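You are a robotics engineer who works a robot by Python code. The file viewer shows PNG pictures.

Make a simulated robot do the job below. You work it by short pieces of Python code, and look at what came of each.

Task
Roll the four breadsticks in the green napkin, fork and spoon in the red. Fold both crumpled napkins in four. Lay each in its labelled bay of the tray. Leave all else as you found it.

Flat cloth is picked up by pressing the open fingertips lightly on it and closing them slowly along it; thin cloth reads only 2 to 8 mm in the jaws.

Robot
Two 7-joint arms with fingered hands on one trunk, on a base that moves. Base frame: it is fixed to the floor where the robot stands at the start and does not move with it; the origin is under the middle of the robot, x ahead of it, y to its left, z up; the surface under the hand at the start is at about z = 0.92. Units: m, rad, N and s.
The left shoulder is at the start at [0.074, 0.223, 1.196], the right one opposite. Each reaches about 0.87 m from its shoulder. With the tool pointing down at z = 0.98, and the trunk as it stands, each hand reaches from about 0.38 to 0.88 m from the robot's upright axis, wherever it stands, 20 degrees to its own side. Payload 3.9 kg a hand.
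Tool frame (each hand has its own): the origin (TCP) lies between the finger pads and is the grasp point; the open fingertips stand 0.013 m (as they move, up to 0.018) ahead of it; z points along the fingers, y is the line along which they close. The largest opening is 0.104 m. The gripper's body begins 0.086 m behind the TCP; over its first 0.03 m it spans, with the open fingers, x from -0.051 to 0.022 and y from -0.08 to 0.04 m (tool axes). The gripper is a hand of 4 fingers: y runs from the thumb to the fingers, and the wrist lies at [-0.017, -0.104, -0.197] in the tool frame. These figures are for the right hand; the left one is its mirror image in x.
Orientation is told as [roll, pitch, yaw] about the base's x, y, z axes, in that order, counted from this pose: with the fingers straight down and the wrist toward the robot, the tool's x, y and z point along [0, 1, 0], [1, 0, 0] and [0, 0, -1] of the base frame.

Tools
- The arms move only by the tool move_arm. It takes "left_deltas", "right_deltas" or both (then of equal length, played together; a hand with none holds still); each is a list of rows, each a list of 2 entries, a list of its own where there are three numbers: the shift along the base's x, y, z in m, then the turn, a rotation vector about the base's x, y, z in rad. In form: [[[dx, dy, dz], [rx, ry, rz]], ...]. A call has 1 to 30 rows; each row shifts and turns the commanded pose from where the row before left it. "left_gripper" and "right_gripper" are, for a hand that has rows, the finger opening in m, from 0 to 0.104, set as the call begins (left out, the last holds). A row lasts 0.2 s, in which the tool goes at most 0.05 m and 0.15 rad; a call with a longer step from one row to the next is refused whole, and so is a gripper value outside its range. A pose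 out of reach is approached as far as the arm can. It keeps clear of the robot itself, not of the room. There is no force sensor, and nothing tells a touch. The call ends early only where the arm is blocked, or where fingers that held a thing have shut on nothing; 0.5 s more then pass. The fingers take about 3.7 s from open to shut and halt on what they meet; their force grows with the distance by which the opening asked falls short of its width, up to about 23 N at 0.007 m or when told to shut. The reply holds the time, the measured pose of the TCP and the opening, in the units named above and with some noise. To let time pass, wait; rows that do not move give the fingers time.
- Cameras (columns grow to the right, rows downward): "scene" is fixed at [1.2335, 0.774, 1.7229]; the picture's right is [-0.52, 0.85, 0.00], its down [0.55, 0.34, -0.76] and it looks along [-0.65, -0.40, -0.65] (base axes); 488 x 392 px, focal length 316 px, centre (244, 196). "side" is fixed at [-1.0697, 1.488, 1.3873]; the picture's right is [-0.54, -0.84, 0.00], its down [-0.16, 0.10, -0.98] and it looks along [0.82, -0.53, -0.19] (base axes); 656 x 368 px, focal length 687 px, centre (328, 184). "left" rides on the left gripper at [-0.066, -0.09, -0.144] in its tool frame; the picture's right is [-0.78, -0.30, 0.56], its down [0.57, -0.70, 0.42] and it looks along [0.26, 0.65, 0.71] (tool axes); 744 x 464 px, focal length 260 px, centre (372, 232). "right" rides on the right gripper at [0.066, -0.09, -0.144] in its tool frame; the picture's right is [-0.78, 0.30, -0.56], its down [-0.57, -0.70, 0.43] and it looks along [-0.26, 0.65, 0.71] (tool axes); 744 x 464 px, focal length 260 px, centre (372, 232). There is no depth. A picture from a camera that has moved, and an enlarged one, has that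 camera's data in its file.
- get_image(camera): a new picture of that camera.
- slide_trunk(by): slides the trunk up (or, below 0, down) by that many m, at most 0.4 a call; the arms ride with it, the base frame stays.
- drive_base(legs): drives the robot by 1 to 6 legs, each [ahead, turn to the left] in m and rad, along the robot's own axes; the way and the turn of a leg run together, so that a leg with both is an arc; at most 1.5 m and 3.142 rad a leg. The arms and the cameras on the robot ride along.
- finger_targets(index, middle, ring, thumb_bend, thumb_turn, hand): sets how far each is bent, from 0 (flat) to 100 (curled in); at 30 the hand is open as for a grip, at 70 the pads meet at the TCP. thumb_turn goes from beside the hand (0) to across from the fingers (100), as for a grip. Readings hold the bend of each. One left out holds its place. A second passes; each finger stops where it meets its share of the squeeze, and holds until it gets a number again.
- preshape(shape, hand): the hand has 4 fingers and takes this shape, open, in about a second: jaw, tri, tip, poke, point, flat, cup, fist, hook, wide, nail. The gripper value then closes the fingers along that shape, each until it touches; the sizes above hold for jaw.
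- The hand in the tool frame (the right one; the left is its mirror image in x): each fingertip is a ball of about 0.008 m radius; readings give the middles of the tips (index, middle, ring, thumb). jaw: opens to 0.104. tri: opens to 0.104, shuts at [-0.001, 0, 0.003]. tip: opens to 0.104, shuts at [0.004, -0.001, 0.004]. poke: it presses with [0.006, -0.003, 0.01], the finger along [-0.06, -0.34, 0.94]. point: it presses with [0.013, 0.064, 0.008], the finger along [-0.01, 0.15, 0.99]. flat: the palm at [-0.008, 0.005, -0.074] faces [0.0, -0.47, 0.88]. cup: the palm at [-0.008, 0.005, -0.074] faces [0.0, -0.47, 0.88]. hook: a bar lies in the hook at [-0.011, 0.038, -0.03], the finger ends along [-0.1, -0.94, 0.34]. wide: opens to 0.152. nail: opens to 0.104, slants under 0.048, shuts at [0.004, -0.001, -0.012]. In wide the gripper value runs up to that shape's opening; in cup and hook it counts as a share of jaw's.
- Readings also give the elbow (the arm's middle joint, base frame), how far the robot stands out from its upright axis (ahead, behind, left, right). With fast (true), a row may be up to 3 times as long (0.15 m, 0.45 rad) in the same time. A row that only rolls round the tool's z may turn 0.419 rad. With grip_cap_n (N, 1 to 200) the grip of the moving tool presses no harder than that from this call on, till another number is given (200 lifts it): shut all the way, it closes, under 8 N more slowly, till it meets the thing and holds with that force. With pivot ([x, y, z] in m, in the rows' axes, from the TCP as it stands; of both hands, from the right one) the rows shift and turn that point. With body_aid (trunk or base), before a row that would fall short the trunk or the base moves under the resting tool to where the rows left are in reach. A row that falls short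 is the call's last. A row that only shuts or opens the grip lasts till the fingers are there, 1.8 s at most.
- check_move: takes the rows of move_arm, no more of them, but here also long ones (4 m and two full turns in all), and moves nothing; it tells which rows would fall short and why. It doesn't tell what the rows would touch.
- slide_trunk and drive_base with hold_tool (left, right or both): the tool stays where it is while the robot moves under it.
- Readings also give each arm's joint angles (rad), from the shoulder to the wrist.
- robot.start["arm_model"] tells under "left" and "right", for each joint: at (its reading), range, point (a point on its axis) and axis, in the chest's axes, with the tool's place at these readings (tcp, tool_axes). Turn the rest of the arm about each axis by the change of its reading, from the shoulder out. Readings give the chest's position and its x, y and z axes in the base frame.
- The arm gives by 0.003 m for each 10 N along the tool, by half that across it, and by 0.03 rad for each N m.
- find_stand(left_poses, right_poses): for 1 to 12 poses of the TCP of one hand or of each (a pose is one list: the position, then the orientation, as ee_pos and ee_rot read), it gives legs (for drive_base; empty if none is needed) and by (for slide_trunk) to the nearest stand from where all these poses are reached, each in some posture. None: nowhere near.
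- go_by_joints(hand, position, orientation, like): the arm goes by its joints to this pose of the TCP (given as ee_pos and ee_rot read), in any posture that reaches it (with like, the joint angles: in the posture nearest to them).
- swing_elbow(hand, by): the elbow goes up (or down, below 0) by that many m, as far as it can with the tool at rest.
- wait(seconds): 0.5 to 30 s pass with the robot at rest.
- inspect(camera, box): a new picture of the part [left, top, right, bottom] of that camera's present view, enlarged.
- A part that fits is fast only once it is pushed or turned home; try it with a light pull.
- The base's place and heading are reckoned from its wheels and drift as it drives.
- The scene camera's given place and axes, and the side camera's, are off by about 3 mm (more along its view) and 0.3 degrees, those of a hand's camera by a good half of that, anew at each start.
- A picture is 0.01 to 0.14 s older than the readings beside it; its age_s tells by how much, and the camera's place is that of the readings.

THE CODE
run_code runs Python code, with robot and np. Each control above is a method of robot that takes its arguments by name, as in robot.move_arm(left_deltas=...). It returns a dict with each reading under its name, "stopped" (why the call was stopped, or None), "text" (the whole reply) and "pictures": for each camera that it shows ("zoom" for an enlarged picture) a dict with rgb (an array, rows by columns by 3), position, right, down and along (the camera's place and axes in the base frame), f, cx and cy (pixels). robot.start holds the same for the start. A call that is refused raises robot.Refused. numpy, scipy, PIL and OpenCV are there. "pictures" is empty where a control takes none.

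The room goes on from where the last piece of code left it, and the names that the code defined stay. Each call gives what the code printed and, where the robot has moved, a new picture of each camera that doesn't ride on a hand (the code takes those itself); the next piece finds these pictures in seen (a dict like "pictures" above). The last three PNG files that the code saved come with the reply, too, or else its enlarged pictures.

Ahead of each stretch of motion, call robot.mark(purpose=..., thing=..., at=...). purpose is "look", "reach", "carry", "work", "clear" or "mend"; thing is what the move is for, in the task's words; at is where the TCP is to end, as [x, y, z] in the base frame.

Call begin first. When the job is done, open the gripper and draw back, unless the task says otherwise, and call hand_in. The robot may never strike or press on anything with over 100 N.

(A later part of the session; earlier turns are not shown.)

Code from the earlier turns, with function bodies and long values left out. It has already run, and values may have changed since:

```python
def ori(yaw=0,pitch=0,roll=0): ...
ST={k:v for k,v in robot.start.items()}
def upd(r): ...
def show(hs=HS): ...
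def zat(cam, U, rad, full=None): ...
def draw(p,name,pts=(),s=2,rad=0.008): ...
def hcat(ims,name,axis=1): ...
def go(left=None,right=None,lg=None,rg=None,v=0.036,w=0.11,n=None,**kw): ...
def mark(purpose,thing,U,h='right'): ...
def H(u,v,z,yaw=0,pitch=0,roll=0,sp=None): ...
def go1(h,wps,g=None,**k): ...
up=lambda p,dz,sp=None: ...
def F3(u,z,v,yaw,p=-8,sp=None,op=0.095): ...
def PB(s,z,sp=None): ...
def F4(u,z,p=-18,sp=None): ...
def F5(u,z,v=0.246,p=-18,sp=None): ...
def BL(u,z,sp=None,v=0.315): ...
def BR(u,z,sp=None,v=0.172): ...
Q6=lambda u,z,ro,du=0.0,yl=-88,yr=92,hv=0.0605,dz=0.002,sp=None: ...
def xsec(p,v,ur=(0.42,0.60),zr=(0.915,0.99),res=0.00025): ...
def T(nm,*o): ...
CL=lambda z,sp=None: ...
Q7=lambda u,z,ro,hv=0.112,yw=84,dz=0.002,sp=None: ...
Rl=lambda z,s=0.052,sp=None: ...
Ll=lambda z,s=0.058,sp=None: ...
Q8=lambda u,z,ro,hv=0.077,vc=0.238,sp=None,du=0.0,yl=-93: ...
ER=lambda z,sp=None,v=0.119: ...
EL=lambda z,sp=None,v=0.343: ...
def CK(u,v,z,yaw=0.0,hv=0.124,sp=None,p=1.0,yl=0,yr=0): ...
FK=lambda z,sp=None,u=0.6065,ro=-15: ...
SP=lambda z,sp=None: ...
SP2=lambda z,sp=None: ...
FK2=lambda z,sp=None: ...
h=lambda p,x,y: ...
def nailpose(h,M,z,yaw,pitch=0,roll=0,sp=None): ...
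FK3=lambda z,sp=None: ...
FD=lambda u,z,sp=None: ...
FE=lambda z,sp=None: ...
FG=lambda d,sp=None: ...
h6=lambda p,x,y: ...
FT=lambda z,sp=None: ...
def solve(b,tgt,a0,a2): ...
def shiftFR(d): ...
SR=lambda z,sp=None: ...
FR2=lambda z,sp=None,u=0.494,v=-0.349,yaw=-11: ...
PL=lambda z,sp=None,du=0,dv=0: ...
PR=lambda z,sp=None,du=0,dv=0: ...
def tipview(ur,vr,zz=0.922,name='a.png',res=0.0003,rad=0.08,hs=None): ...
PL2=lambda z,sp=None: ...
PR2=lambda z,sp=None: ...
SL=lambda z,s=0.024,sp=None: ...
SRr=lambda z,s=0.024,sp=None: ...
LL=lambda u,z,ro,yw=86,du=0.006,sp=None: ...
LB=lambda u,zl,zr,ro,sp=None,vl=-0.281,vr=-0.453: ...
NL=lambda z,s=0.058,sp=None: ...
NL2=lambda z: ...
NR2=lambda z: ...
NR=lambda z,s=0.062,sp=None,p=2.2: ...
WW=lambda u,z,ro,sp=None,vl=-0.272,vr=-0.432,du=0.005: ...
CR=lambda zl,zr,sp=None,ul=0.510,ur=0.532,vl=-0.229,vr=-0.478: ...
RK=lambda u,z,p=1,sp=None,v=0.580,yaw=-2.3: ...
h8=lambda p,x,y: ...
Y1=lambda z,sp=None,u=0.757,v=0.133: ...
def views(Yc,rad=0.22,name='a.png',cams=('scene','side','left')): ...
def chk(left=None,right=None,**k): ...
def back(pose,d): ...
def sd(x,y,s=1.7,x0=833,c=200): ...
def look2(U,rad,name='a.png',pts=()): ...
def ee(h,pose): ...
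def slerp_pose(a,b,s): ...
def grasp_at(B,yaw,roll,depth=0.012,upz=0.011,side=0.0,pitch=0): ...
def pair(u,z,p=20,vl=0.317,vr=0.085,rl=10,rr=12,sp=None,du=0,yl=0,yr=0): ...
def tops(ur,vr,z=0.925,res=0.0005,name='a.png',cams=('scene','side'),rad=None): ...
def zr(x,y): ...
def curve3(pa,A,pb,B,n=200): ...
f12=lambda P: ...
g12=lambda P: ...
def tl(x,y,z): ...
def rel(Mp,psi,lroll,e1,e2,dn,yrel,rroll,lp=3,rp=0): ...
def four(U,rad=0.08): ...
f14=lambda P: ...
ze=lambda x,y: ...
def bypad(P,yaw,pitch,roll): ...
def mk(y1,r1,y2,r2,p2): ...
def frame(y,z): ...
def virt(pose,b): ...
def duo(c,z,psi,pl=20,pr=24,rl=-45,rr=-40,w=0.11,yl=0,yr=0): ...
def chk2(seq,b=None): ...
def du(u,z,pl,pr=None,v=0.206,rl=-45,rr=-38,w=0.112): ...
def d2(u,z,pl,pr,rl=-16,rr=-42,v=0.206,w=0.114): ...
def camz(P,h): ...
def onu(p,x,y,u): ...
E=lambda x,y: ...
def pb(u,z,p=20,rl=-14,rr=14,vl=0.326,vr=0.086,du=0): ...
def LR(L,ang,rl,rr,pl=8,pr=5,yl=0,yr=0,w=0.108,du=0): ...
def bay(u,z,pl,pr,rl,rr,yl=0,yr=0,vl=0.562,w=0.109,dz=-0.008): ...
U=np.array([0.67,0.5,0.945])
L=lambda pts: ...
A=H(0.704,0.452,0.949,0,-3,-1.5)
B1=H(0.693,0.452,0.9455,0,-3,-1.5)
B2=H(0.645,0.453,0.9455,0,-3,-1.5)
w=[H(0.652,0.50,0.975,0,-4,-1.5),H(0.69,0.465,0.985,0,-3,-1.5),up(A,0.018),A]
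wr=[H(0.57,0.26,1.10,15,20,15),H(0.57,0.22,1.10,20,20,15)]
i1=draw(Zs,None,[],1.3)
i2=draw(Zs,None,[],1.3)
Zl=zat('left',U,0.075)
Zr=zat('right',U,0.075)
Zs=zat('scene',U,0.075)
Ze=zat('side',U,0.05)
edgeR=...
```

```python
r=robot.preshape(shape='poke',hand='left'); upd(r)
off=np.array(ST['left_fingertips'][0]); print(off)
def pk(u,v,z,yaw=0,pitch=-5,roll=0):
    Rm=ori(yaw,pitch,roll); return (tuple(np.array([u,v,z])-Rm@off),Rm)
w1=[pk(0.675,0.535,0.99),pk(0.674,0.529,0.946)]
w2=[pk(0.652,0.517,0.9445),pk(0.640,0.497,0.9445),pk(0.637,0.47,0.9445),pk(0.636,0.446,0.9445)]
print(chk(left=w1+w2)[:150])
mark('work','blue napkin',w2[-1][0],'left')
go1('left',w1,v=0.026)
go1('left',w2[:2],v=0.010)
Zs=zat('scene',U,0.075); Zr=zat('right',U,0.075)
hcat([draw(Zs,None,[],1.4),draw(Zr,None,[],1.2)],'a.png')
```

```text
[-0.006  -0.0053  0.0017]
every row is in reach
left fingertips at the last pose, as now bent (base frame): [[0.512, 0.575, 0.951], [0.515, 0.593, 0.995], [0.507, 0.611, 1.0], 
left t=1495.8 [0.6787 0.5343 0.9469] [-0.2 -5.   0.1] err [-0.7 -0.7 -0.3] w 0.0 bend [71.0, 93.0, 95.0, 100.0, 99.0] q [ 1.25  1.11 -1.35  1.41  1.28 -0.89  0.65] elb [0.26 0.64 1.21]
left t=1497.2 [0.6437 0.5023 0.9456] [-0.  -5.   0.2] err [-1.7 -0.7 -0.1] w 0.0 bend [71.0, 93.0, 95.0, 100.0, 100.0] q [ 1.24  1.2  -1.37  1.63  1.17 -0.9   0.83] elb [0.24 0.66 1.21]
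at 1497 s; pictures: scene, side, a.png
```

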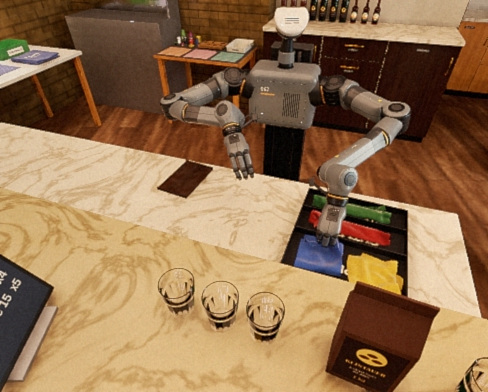

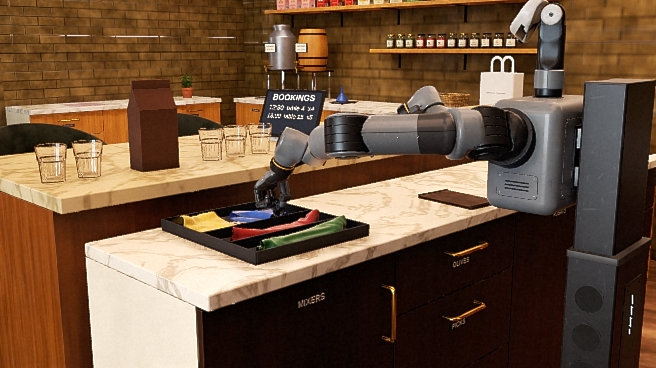

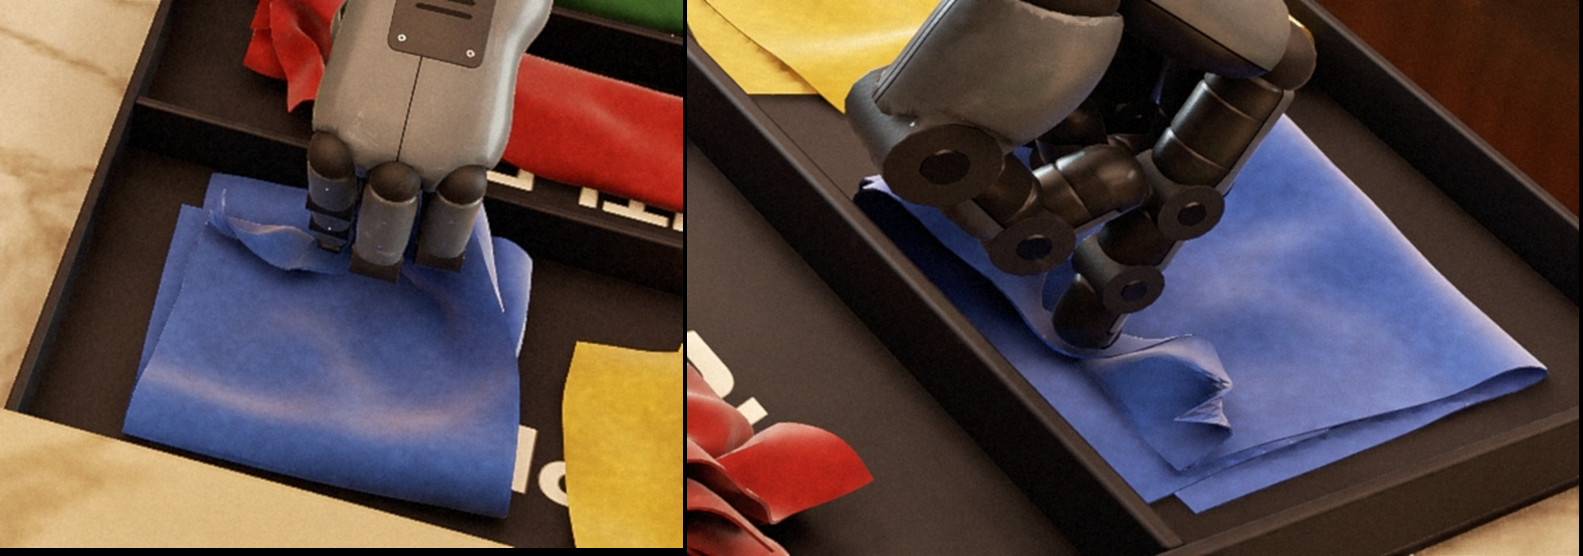

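```python
U2=np.array([0.655,0.465,0.94])
Zs2=zat('scene',U2,0.04); Zr2=zat('right',U2,0.035); Zl2=zat('left',U2,0.04)
hcat([draw(Zs2,None,[],1.5),draw(Zr2,None,[],1.3)],'a.png'); draw(Zl2,'b.png',[],1.5);
```

```text
at 1497 s; pictures: a.png, b.png
```

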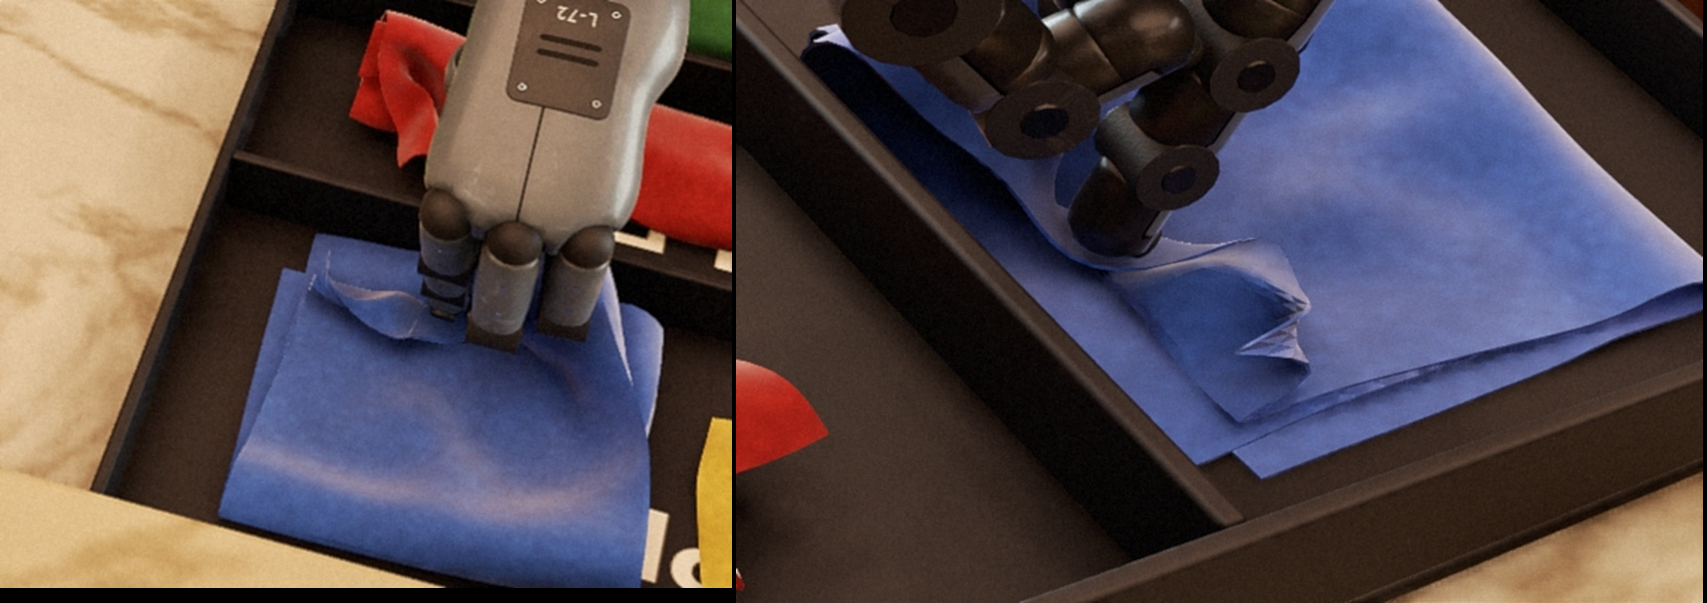

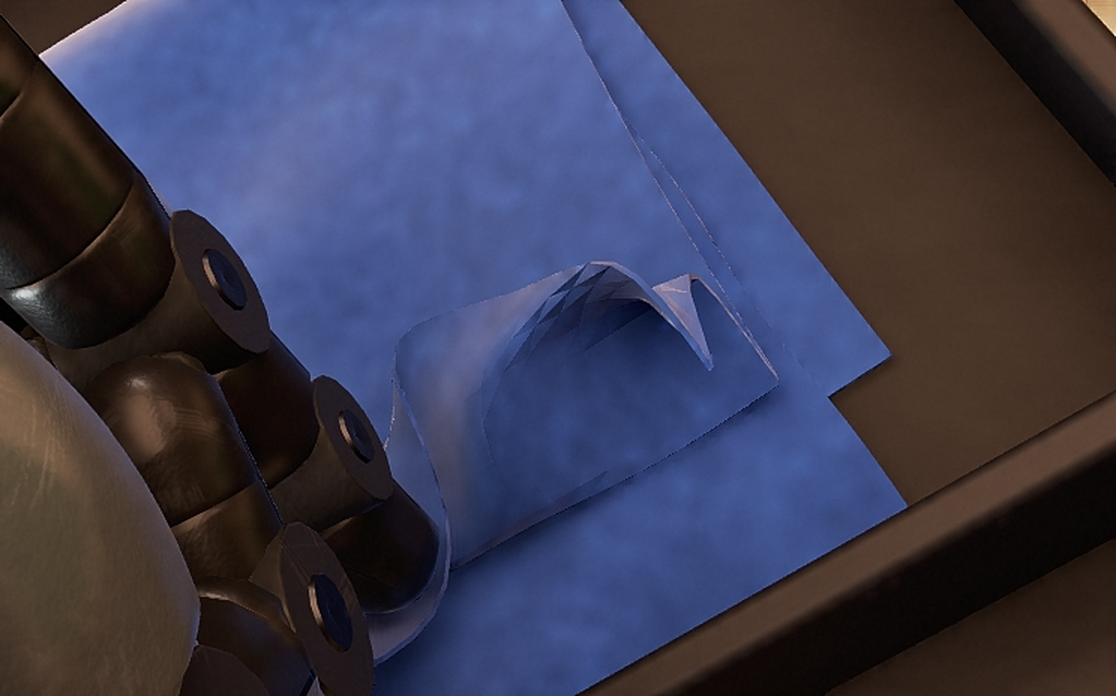

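```python
w2=[pk(0.640,0.475,0.944),pk(0.639,0.455,0.944),pk(0.635,0.438,0.944)]
go1('left',w2,v=0.010)
Zr=zat('right',U,0.075); i1=draw(Zr,None,[],1.1)
go1('left',[pk(0.634,0.437,0.975),pk(0.63,0.50,1.02,0,8,0),pk(0.63,0.57,1.04,0,14,0)],v=0.028)
Zl=zat('left',U,0.075); Zr=zat('right',U,0.075); Zs=zat('scene',U,0.075); Ze=zat('side',U,0.05)
hcat([i1,draw(Zr,None,[],1.1)],'c.png')
draw(Zl,'b.png',[],1.5); hcat([draw(Zs,None,[],1.4),draw(Ze,None,[],1.4)],'a.png')
```

```text
left t=1498.9 [0.6388 0.4431 0.946 ] [-0.  -5.   0.2] err [-1.6 -0.9  0.8] w 0.0 bend [71.0, 93.0, 95.0, 100.0, 100.0] q [ 1.27  1.12 -1.4   1.69  1.09 -0.96  0.98] elb [0.26 0.64 1.21]
left t=1500.7 [0.6332 0.5749 1.0434] [-0.  14.1 -0. ] err [-1.5 -1.1  0.5] w 0.0 bend [71.0, 93.0, 95.0, 100.0, 100.0] q [ 1.19  1.56 -1.32  1.87  0.97 -0.64  0.95] elb [0.16 0.71 1.25]
at 1501 s; pictures: scene, side, c.png, b.png, a.png
```

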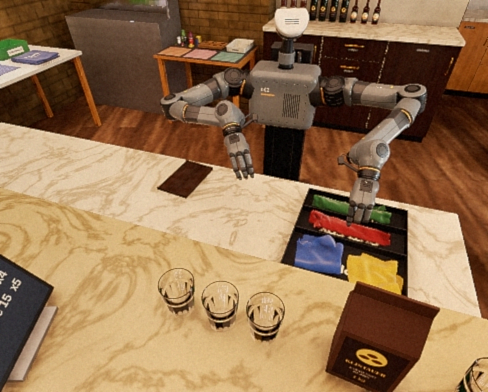

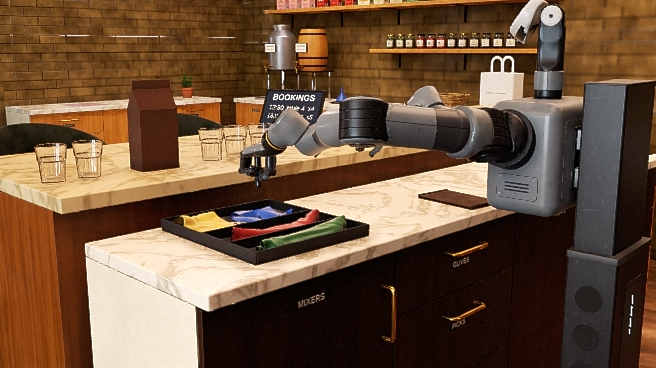

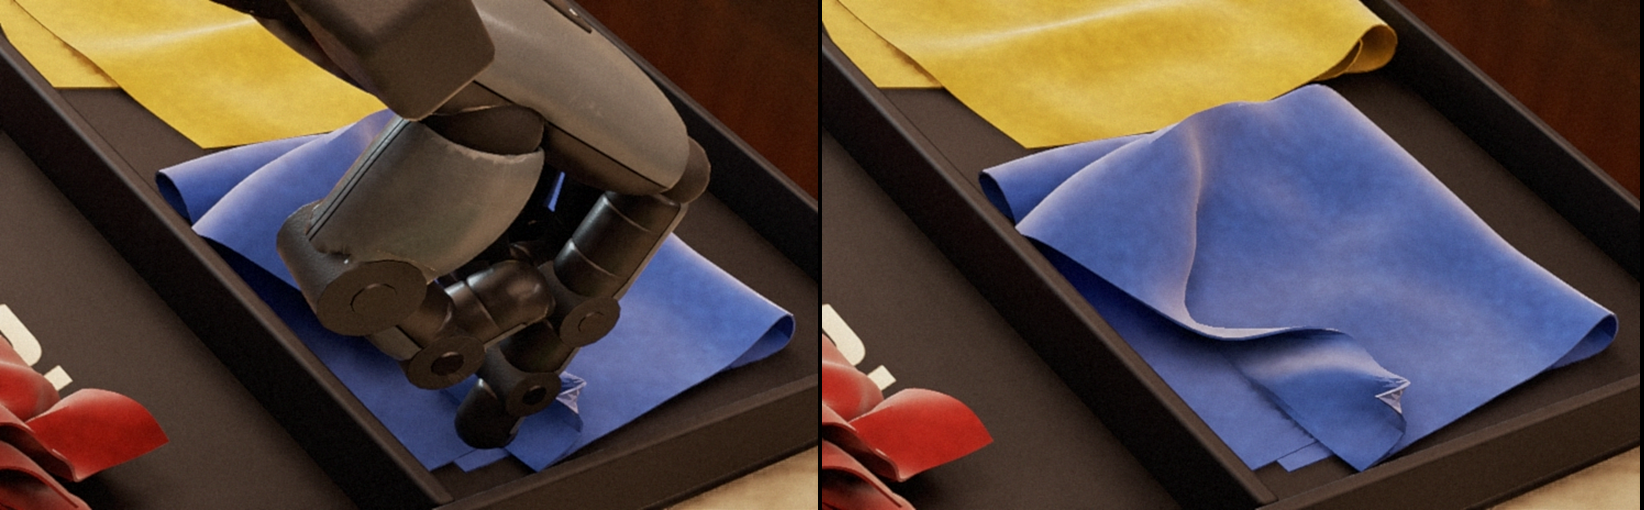

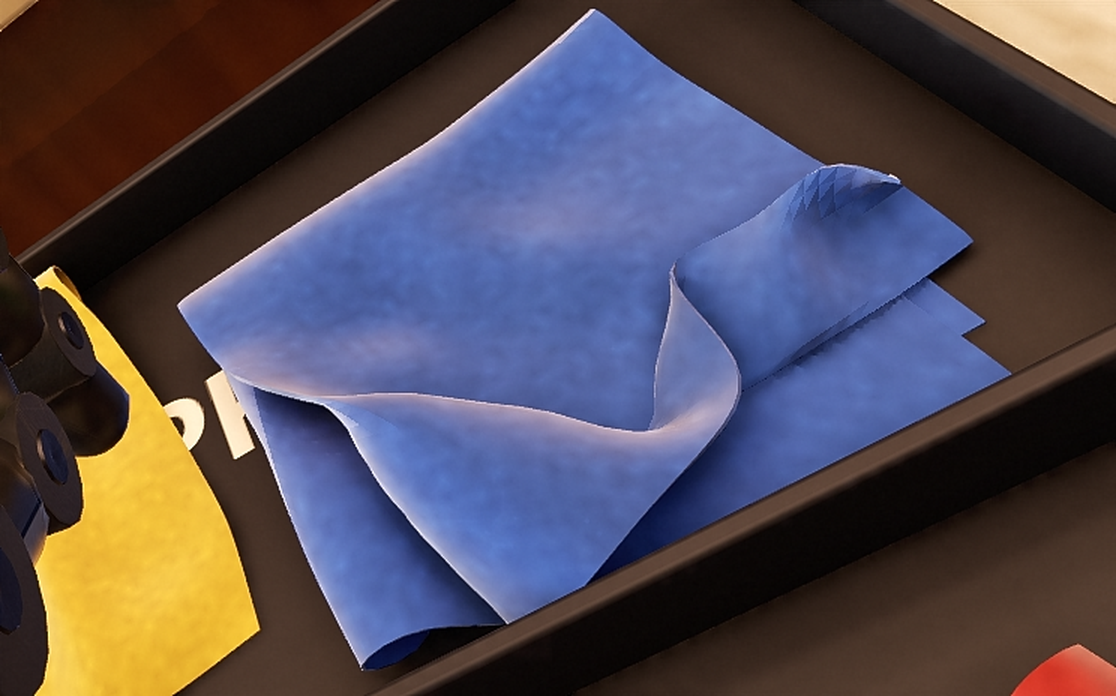

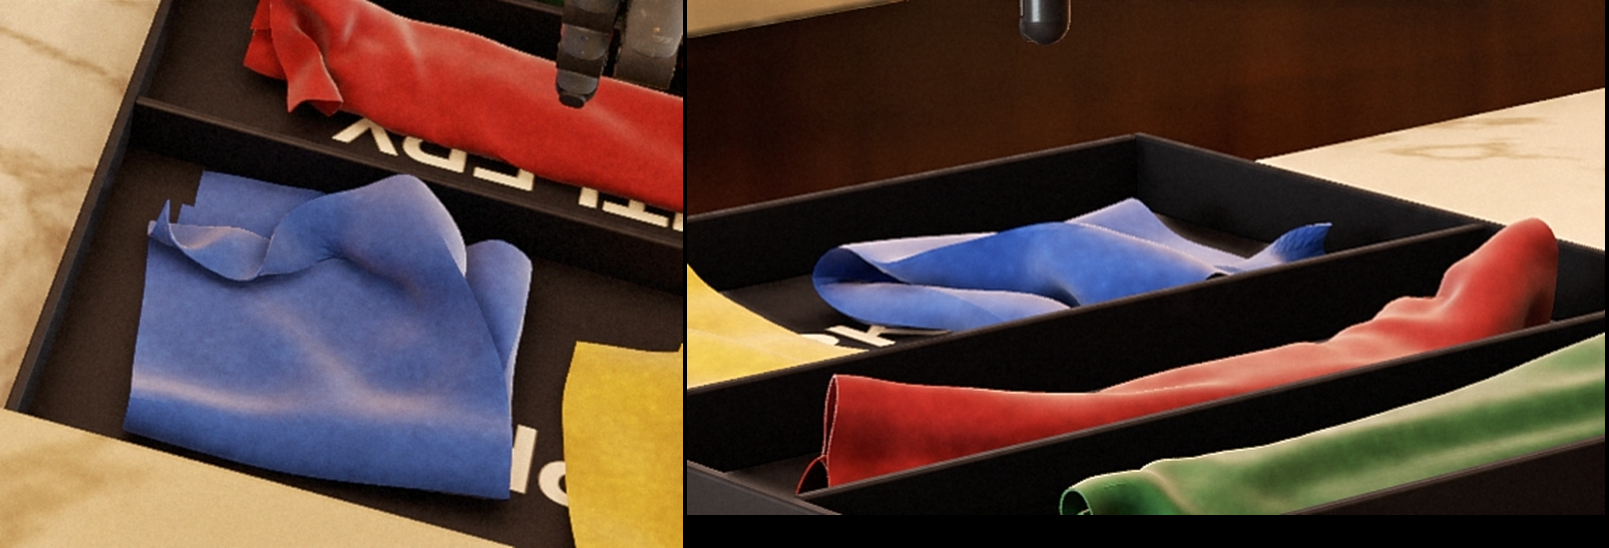

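```python
mark('mend','blue napkin',(0.672,0.528,0.945),'left')
w1=[pk(0.665,0.51,0.995,0,5,0),pk(0.674,0.494,0.958,0,5,0),pk(0.674,0.494,0.9415,0,5,0)]
go1('left',w1,v=0.024)
go1('left',[pk(0.672,0.522,0.9415,0,5,0)],v=0.009)
go1('left',[pk(0.672,0.524,0.975,0,6,0),pk(0.665,0.62,1.03,0,14,5)],v=0.028)
Zl=zat('left',U,0.075); Zr=zat('right',U+[0.02,0.08,0],0.13); Zs=zat('scene',U+[0.02,0.08,0],0.12); Ze=zat('side',U+[0.02,0.08,0],0.05)
hcat([draw(Zl,None,[],1.2),draw(Zr,None,[],1.2)],'b.png'); hcat([draw(Zs,None,[],1.5),draw(Ze,None,[],1.4)],'a.png')
```

```text
left t=1502.3 [0.6774 0.4994 0.9432] [0.1 5.2 0.3] err [-1.7 -0.6 -0.5] w 0.0 bend [71.0, 93.0, 95.0, 100.0, 100.0] q [ 1.2   1.17 -1.4   1.6   0.93 -0.75  0.99] elb [0.24 0.66 1.2 ]
left t=1503.3 [0.6762 0.5271 0.944 ] [0.1 5.3 0.2] err [-1.  -0.9  0.3] w 0.0 bend [71.0, 93.0, 95.0, 100.0, 100.0] q [ 1.18  1.21 -1.39  1.59  0.98 -0.71  0.92] elb [0.23 0.67 1.2 ]
left t=1505.1 [0.6681 0.6254 1.0338] [-0.  14.2  5.3] err [-1.5 -0.4  0.4] w 0.0 bend [71.0, 93.0, 95.0, 100.0, 100.0] q [ 1.22  1.46 -1.35  1.66  0.99 -0.62  0.81] elb [0.18 0.7  1.24]
at 1505 s; pictures: scene, side, b.png, a.png
```

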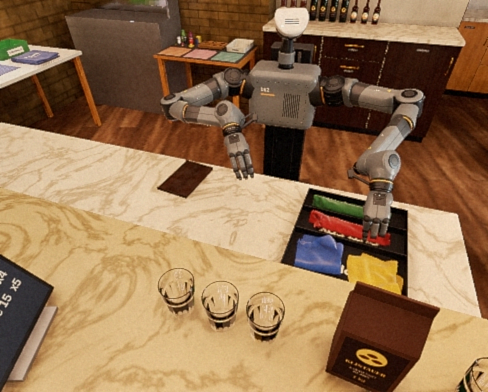

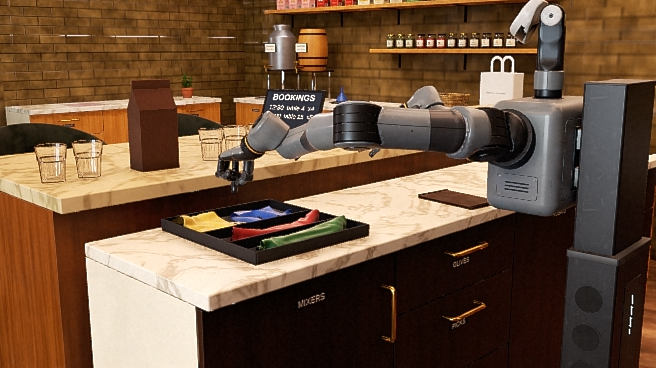

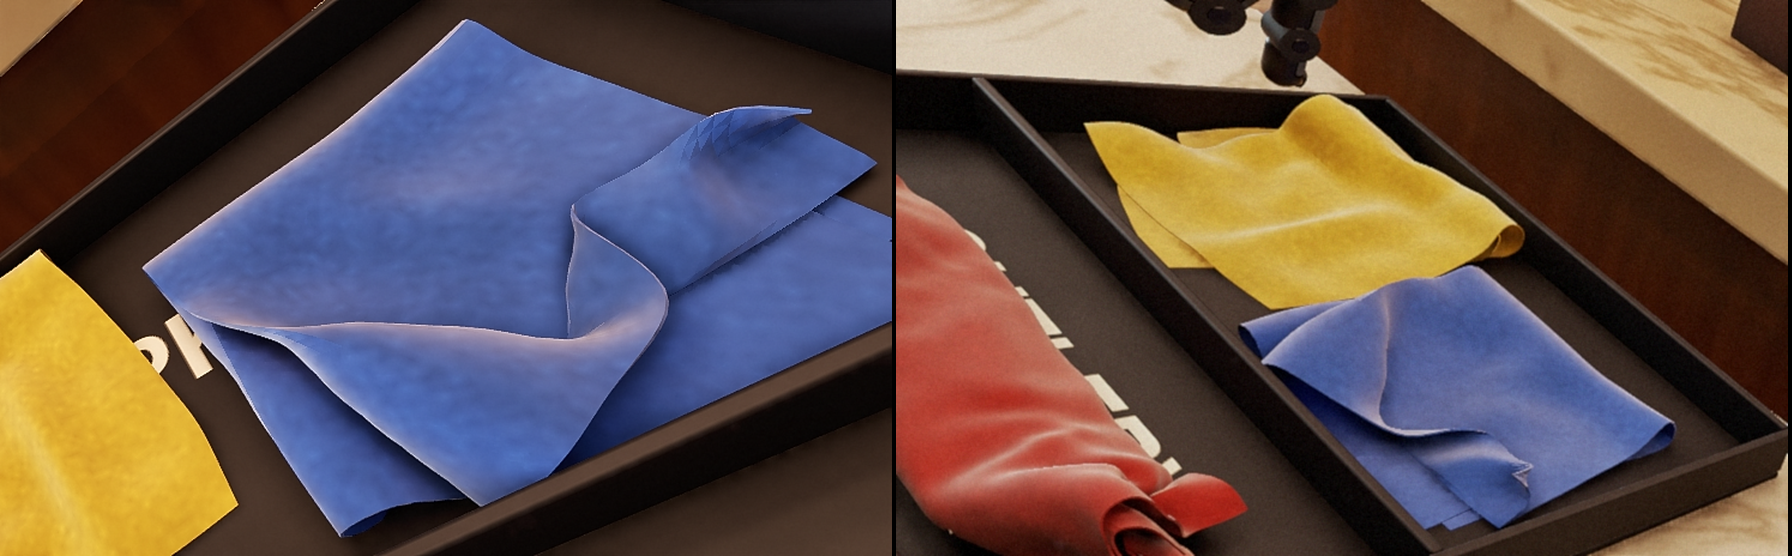

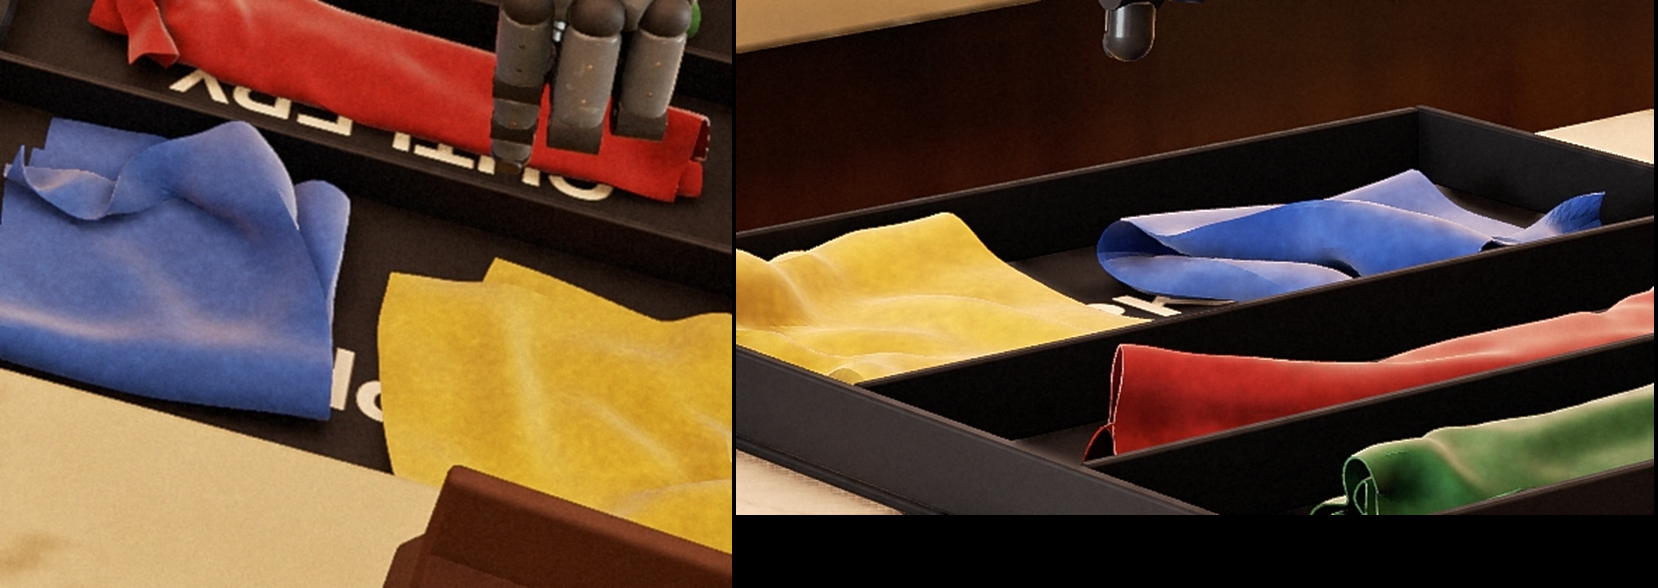

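```python
w1=[pk(0.672,0.53,0.995,0,8,2),pk(0.674,0.497,0.958,0,8,0),pk(0.674,0.496,0.9372,0,8,0)]
go1('left',w1,v=0.026)
go1('left',[pk(0.674,0.524,0.9372,0,8,0)],v=0.009)
go1('left',[pk(0.674,0.526,0.975,0,8,0),pk(0.675,0.62,1.015,0,14,5)],v=0.028)
Zl=zat('left',U,0.085); Zr=zat('right',U+[0.02,0.08,0],0.13); Zs=zat('scene',U+[0.02,0.07,0],0.13); Ze=zat('side',U+[0.02,0.08,0],0.05)
hcat([draw(Zl,None,[],1.2),draw(Zr,None,[],1.2)],'b.png'); hcat([draw(Zs,None,[],1.5),draw(Ze,None,[],1.4)],'a.png')
```

```text
left t=1506.9 [0.6778 0.5006 0.9398] [-0.   7.9  0.1] err [-1.2 -1.4  0.2] w 0.0 bend [71.0, 93.0, 95.0, 100.0, 100.0] q [ 1.16  1.19 -1.39  1.62  0.84 -0.71  1.05] elb [0.24 0.66 1.2 ]
left t=1508.0 [0.6773 0.5294 0.9399] [0.1 7.9 0.1] err [-1.7 -0.6  0.3] w 0.0 bend [71.0, 93.0, 95.0, 100.0, 100.0] q [ 1.15  1.23 -1.39  1.6   0.89 -0.66  0.99] elb [0.23 0.67 1.2 ]
left t=1509.7 [0.6784 0.6253 1.0188] [ 0.1 13.8  4.8] err [-1.2 -0.5  0.4] w 0.0 bend [71.0, 93.0, 95.0, 100.0, 100.0] q [ 1.21  1.42 -1.37  1.61  1.   -0.6   0.8 ] elb [0.19 0.69 1.23]
at 1510 s; pictures: scene, side, b.png, a.png
```

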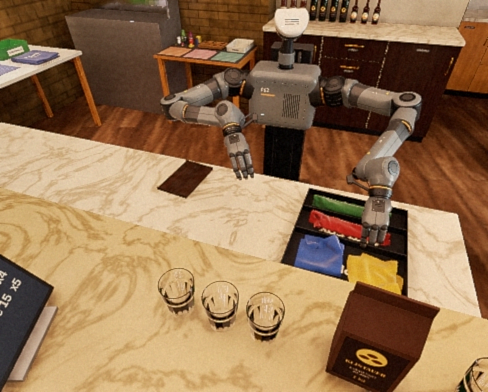

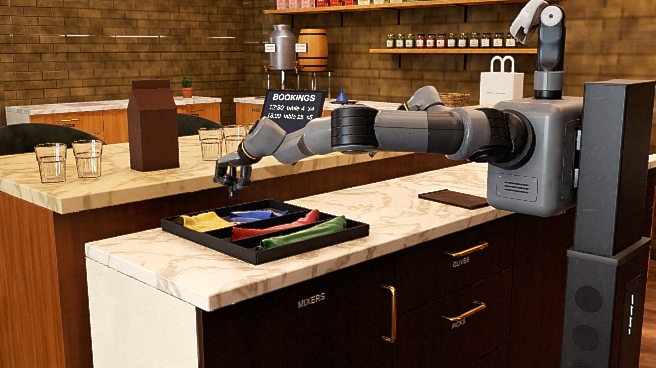

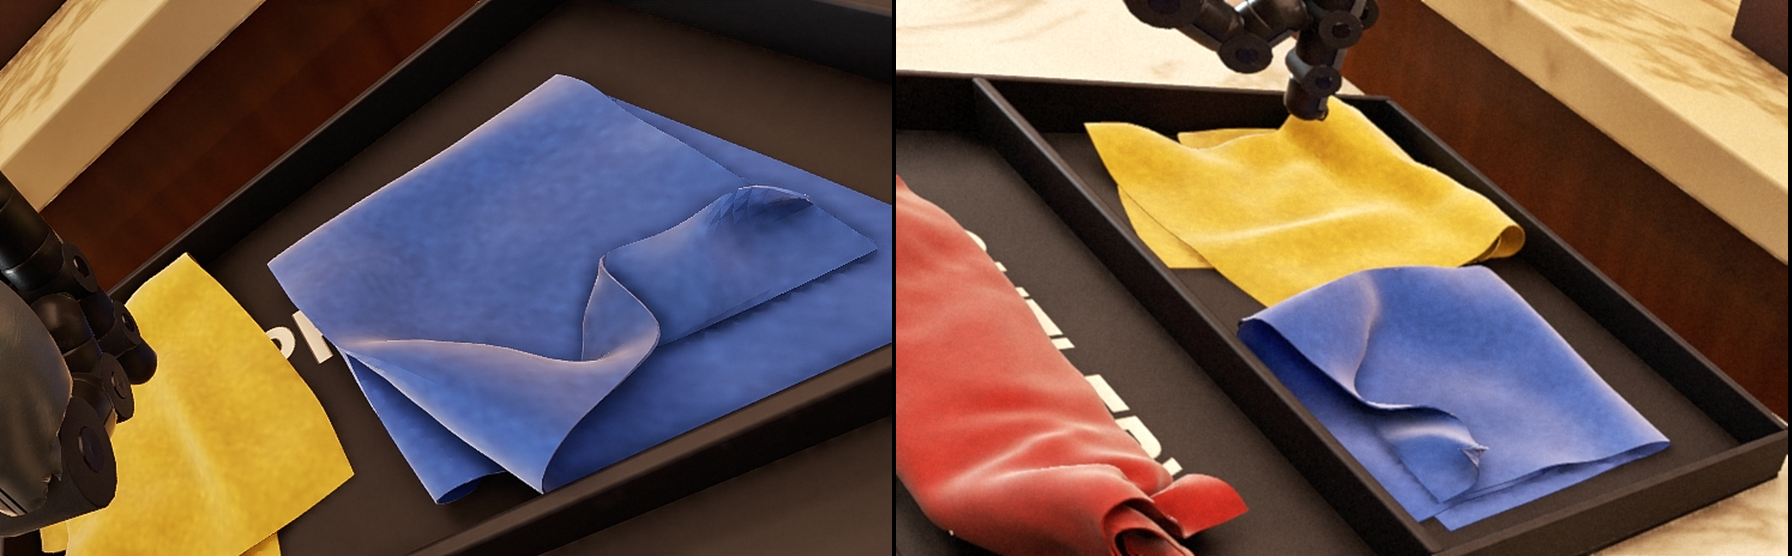

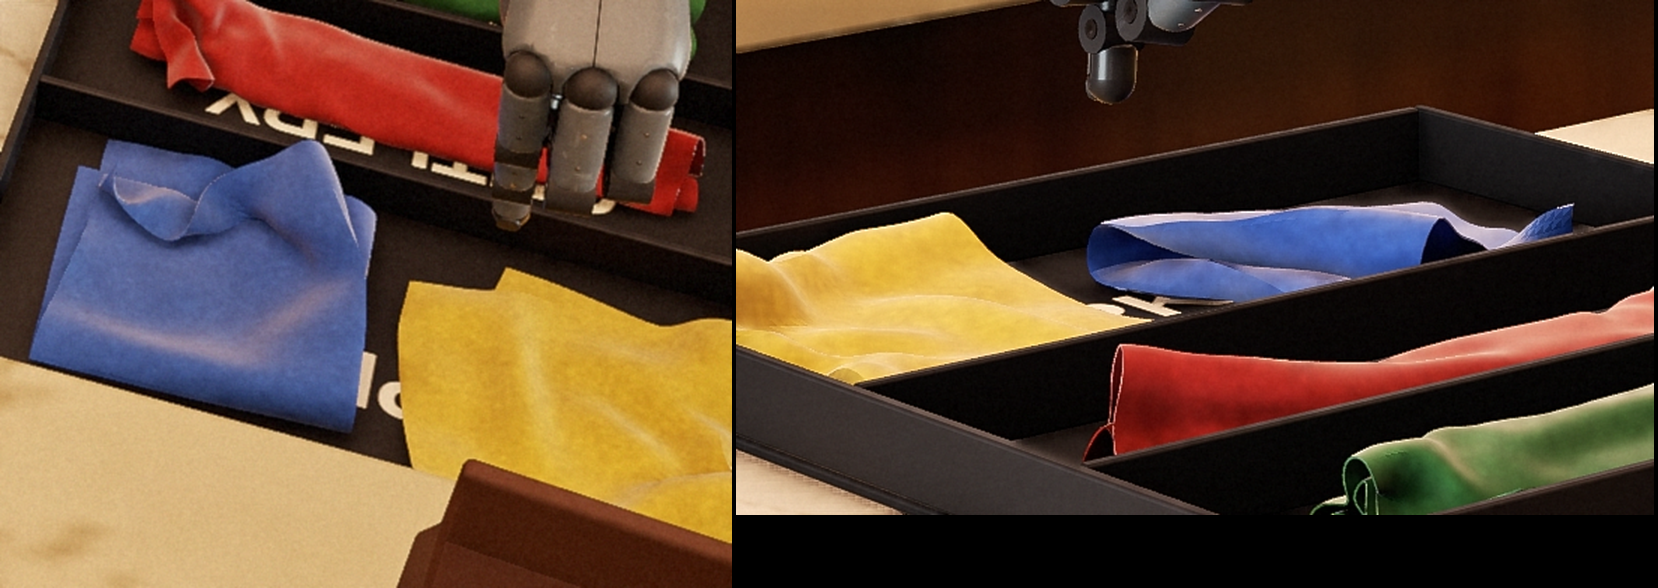

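```python
four((0.71,0.67,0.94),0.13)
```

```text
at 1510 s; pictures: b.png, a.png
```

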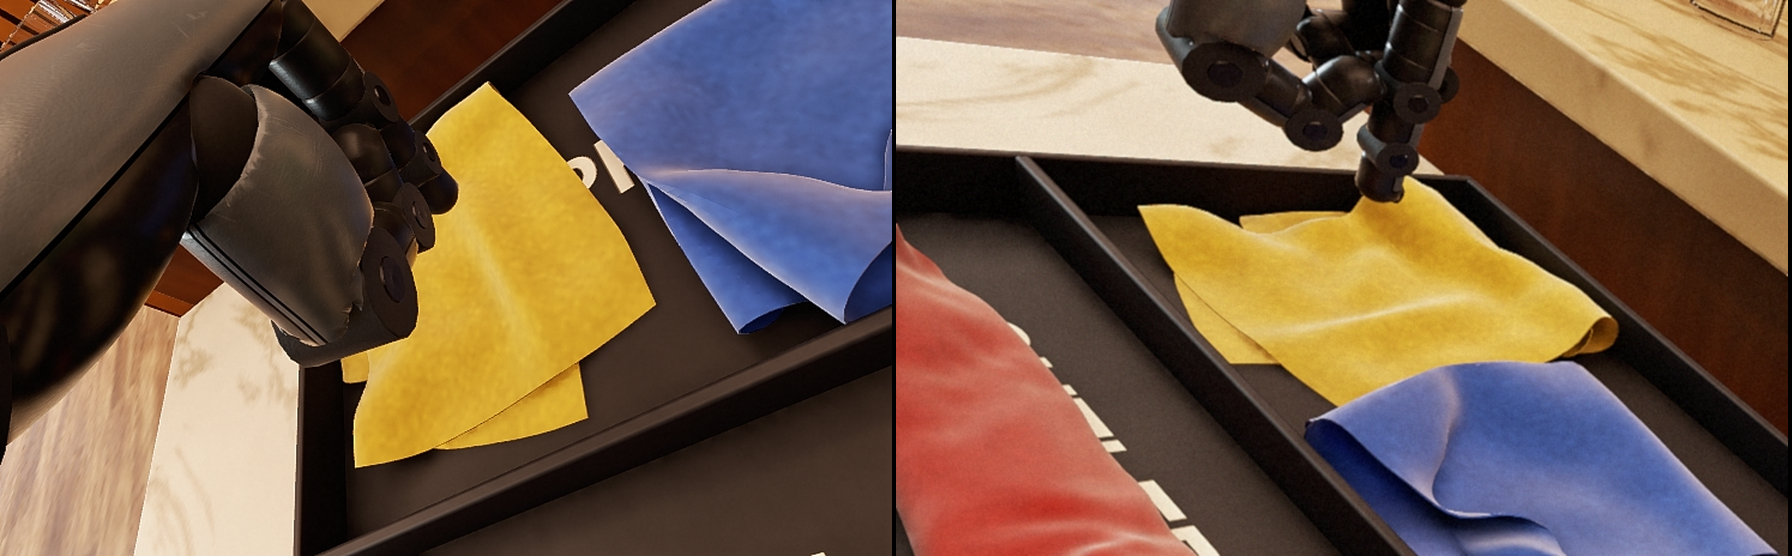

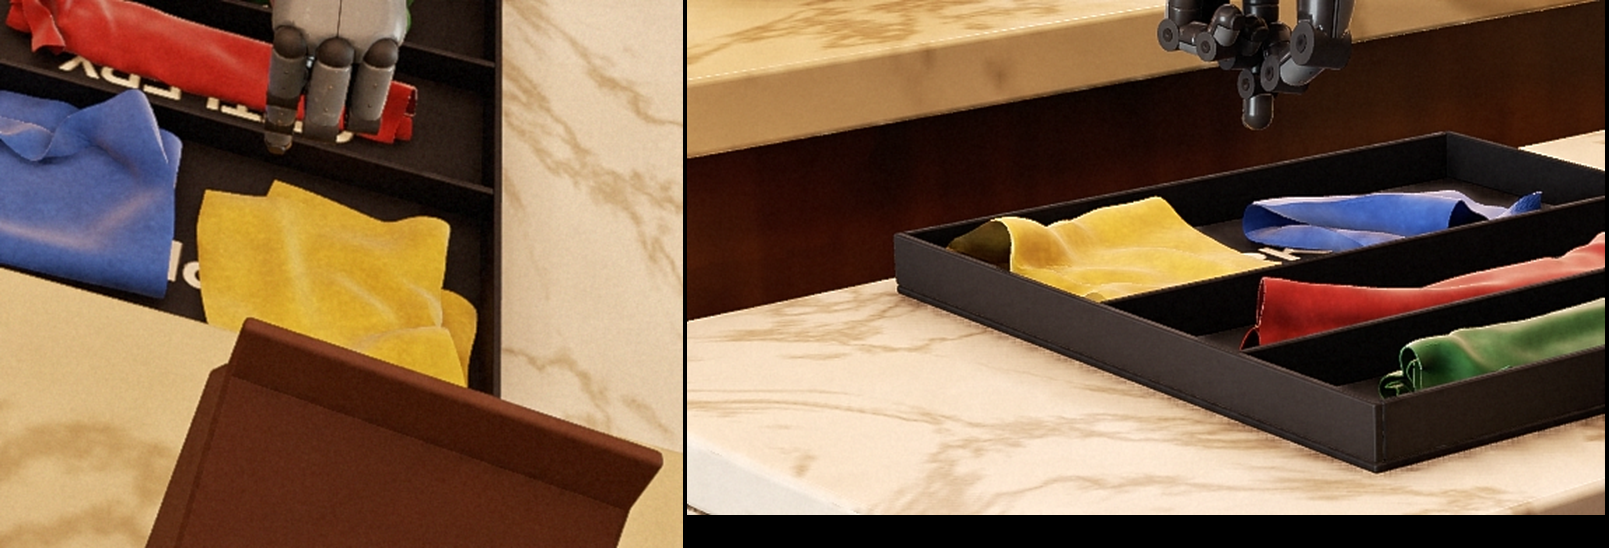

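```python
W=[pk(0.706,0.700,0.975,0,16,8),pk(0.706,0.703,0.950,0,16,8)]
W2=[pk(0.707,0.704,0.9375,0,16,8)]
W3=[pk(0.735,0.711,0.9375,0,16,8)]
print(chk(left=W+W2+W3))
mark('work','yellow napkin',W3[-1][0],'left')
go1('left',W)
go1('left',W2,v=0.008)
show()
go1('left',W3,v=0.006)
show()
four((0.71,0.68,0.94),0.12)
```

```text
every row is in reach
left fingertips at the last pose, as now bent (base frame): [[0.556, 0.856, 0.943], [0.537, 0.863, 0.991], [0.527, 0.879, 1.0], [0.542, 0.848, 0.983]]
left t=1510.9 [0.7093 0.7085 0.9537] [-0.2 16.   8.1] err [-1.1 -0.2 -0.2] w 0.0 bend [71.0, 93.0, 95.0, 100.0, 100.0] q [ 1.13  1.26 -1.43  1.25  1.05 -0.37  0.63] elb [0.22 0.68 1.2 ]
left t=1511.6 [0.7102 0.7084 0.9431] [-0.2 16.1  8.2] err [-1.2 -1.3  1.7] w 0.0 bend [71.0, 93.0, 95.0, 100.0, 100.0] q [ 1.11  1.24 -1.42  1.22  1.03 -0.35  0.64] elb [0.22 0.67 1.19]
left t=1511.6 [0.7102 0.7084 0.9431] [-0.2 16.1  8.2] err [-1.2 -1.3  1.7] w 0.0 bend [71.0, 93.0, 95.0, 100.0, 100.0] q [ 1.11  1.24 -1.42  1.22  1.03 -0.35  0.64] elb [0.22 0.67 1.19]
right t=1511.6 [0.5693 0.2204 1.1007] [20.1 20.3 15.3] err [-0.7  0.4  0.7] w 0.0255 bend [61.0, 61.0, 61.0, 60.0, 100.0] q [ 1.    1.04 -0.9   2.18  0.69 -0.98  1.21] elb [ 0.29 -0.2   1.15]
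left t=1512.9 [0.7375 0.7146 0.9431] [-0.2 16.1  8. ] err [-1.9 -2.1  1.7] w 0.0 bend [71.0, 93.0, 95.0, 100.0, 100.0] q [ 1.18  1.12 -1.46  1.02  1.26 -0.35  0.41] elb [0.25 0.65 1.19]
left t=1512.9 [0.7375 0.7146 0.9431] [-0.2 16.1  8. ] err [-1.9 -2.1  1.7] w 0.0 bend [71.0, 93.0, 95.0, 100.0, 100.0] q [ 1.18  1.12 -1.46  1.02  1.26 -0.35  0.41] elb [0.25 0.65 1.19]
right t=1512.9 [0.5693 0.2206 1.1006] [20.1 20.3 15.3] err [-0.7  0.6  0.6] w 0.0255 bend [61.0, 61.0, 61.0, 60.0, 100.0] q [ 1.    1.04 -0.9   2.18  0.69 -0.98  1.21] elb [ 0.29 -0.2   1.15]
at 1513 s; pictures: scene, side, b.png, a.png
```

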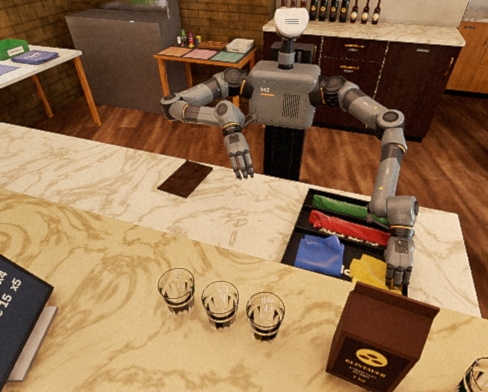

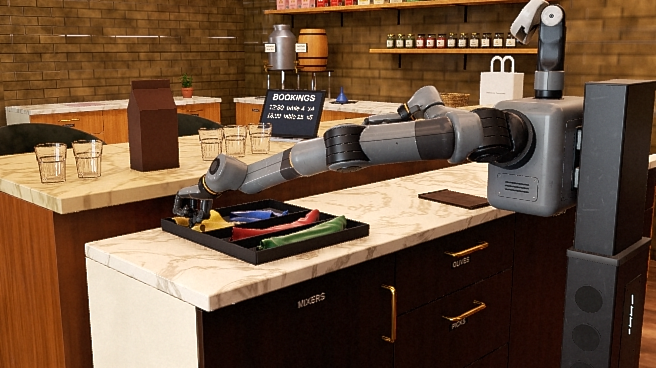

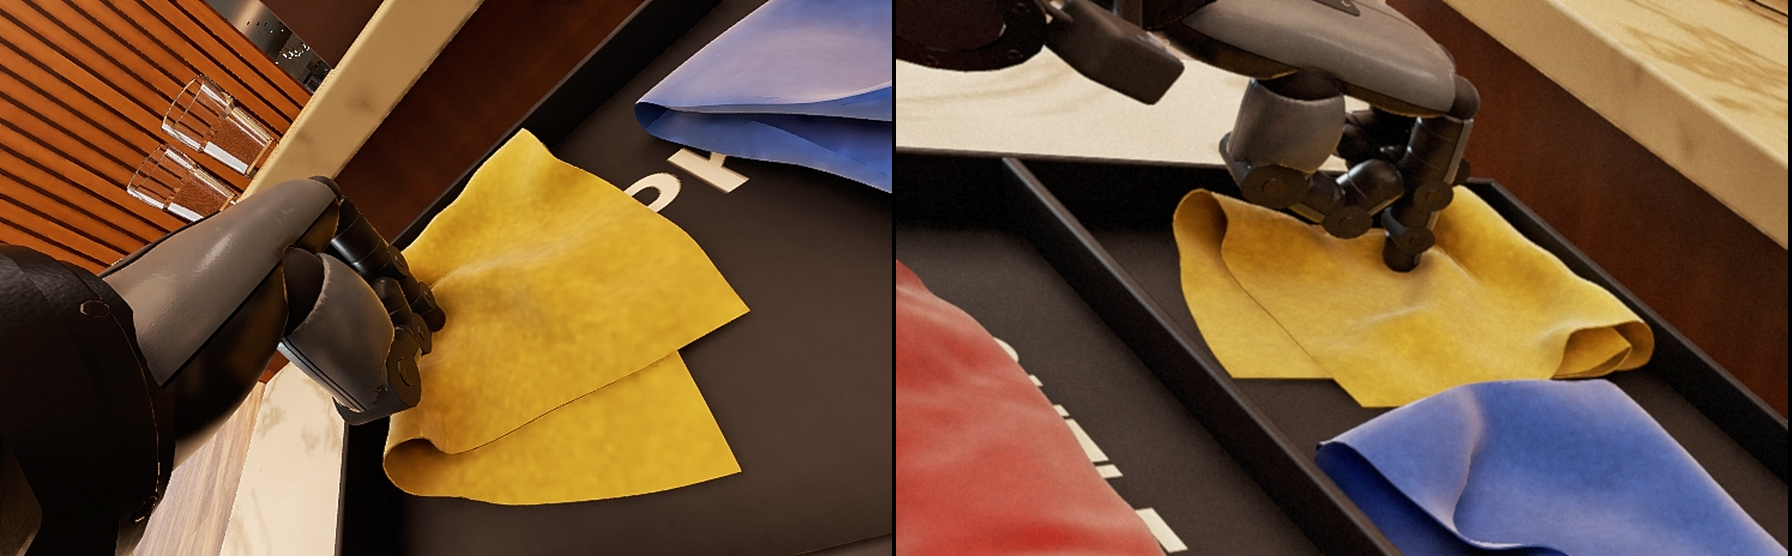

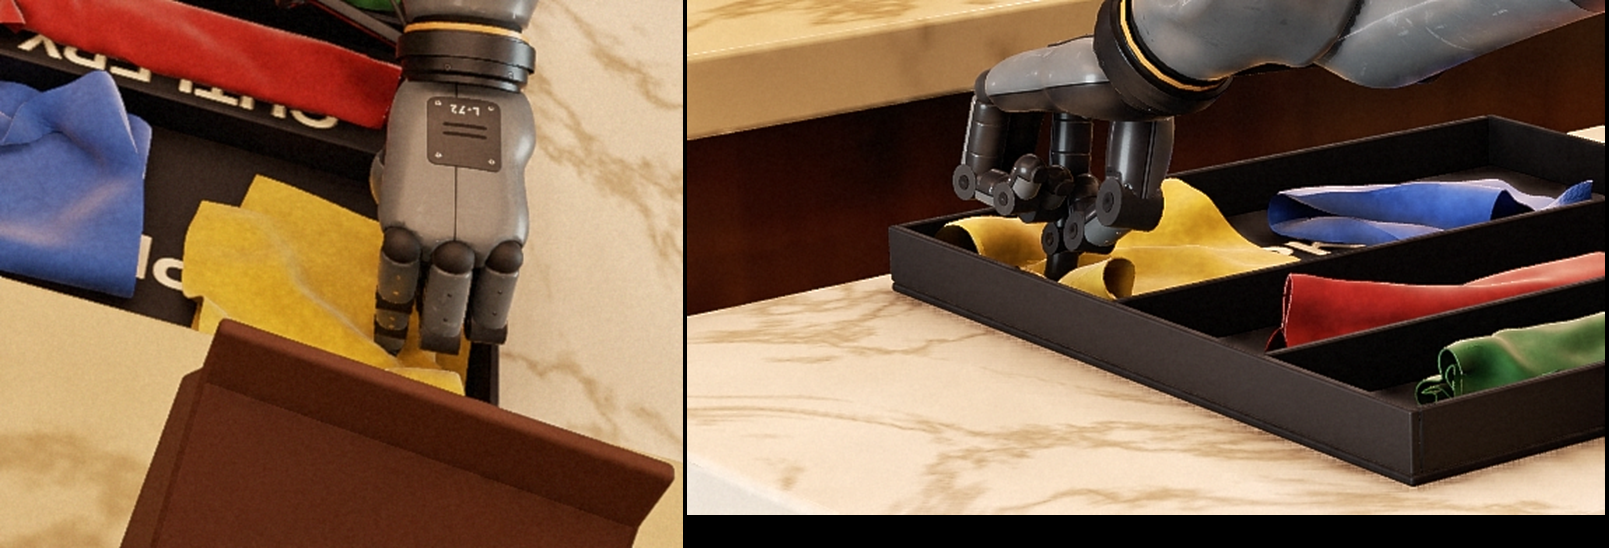

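```python
Zs,Ze,Zl,Zr=four((0.71,0.68,0.94),0.12)
print(Zl['rgb'].shape,Zr['rgb'].shape)
```

```text
(464, 744, 3) (464, 744, 3)
at 1514 s; pictures: b.png, a.png
```

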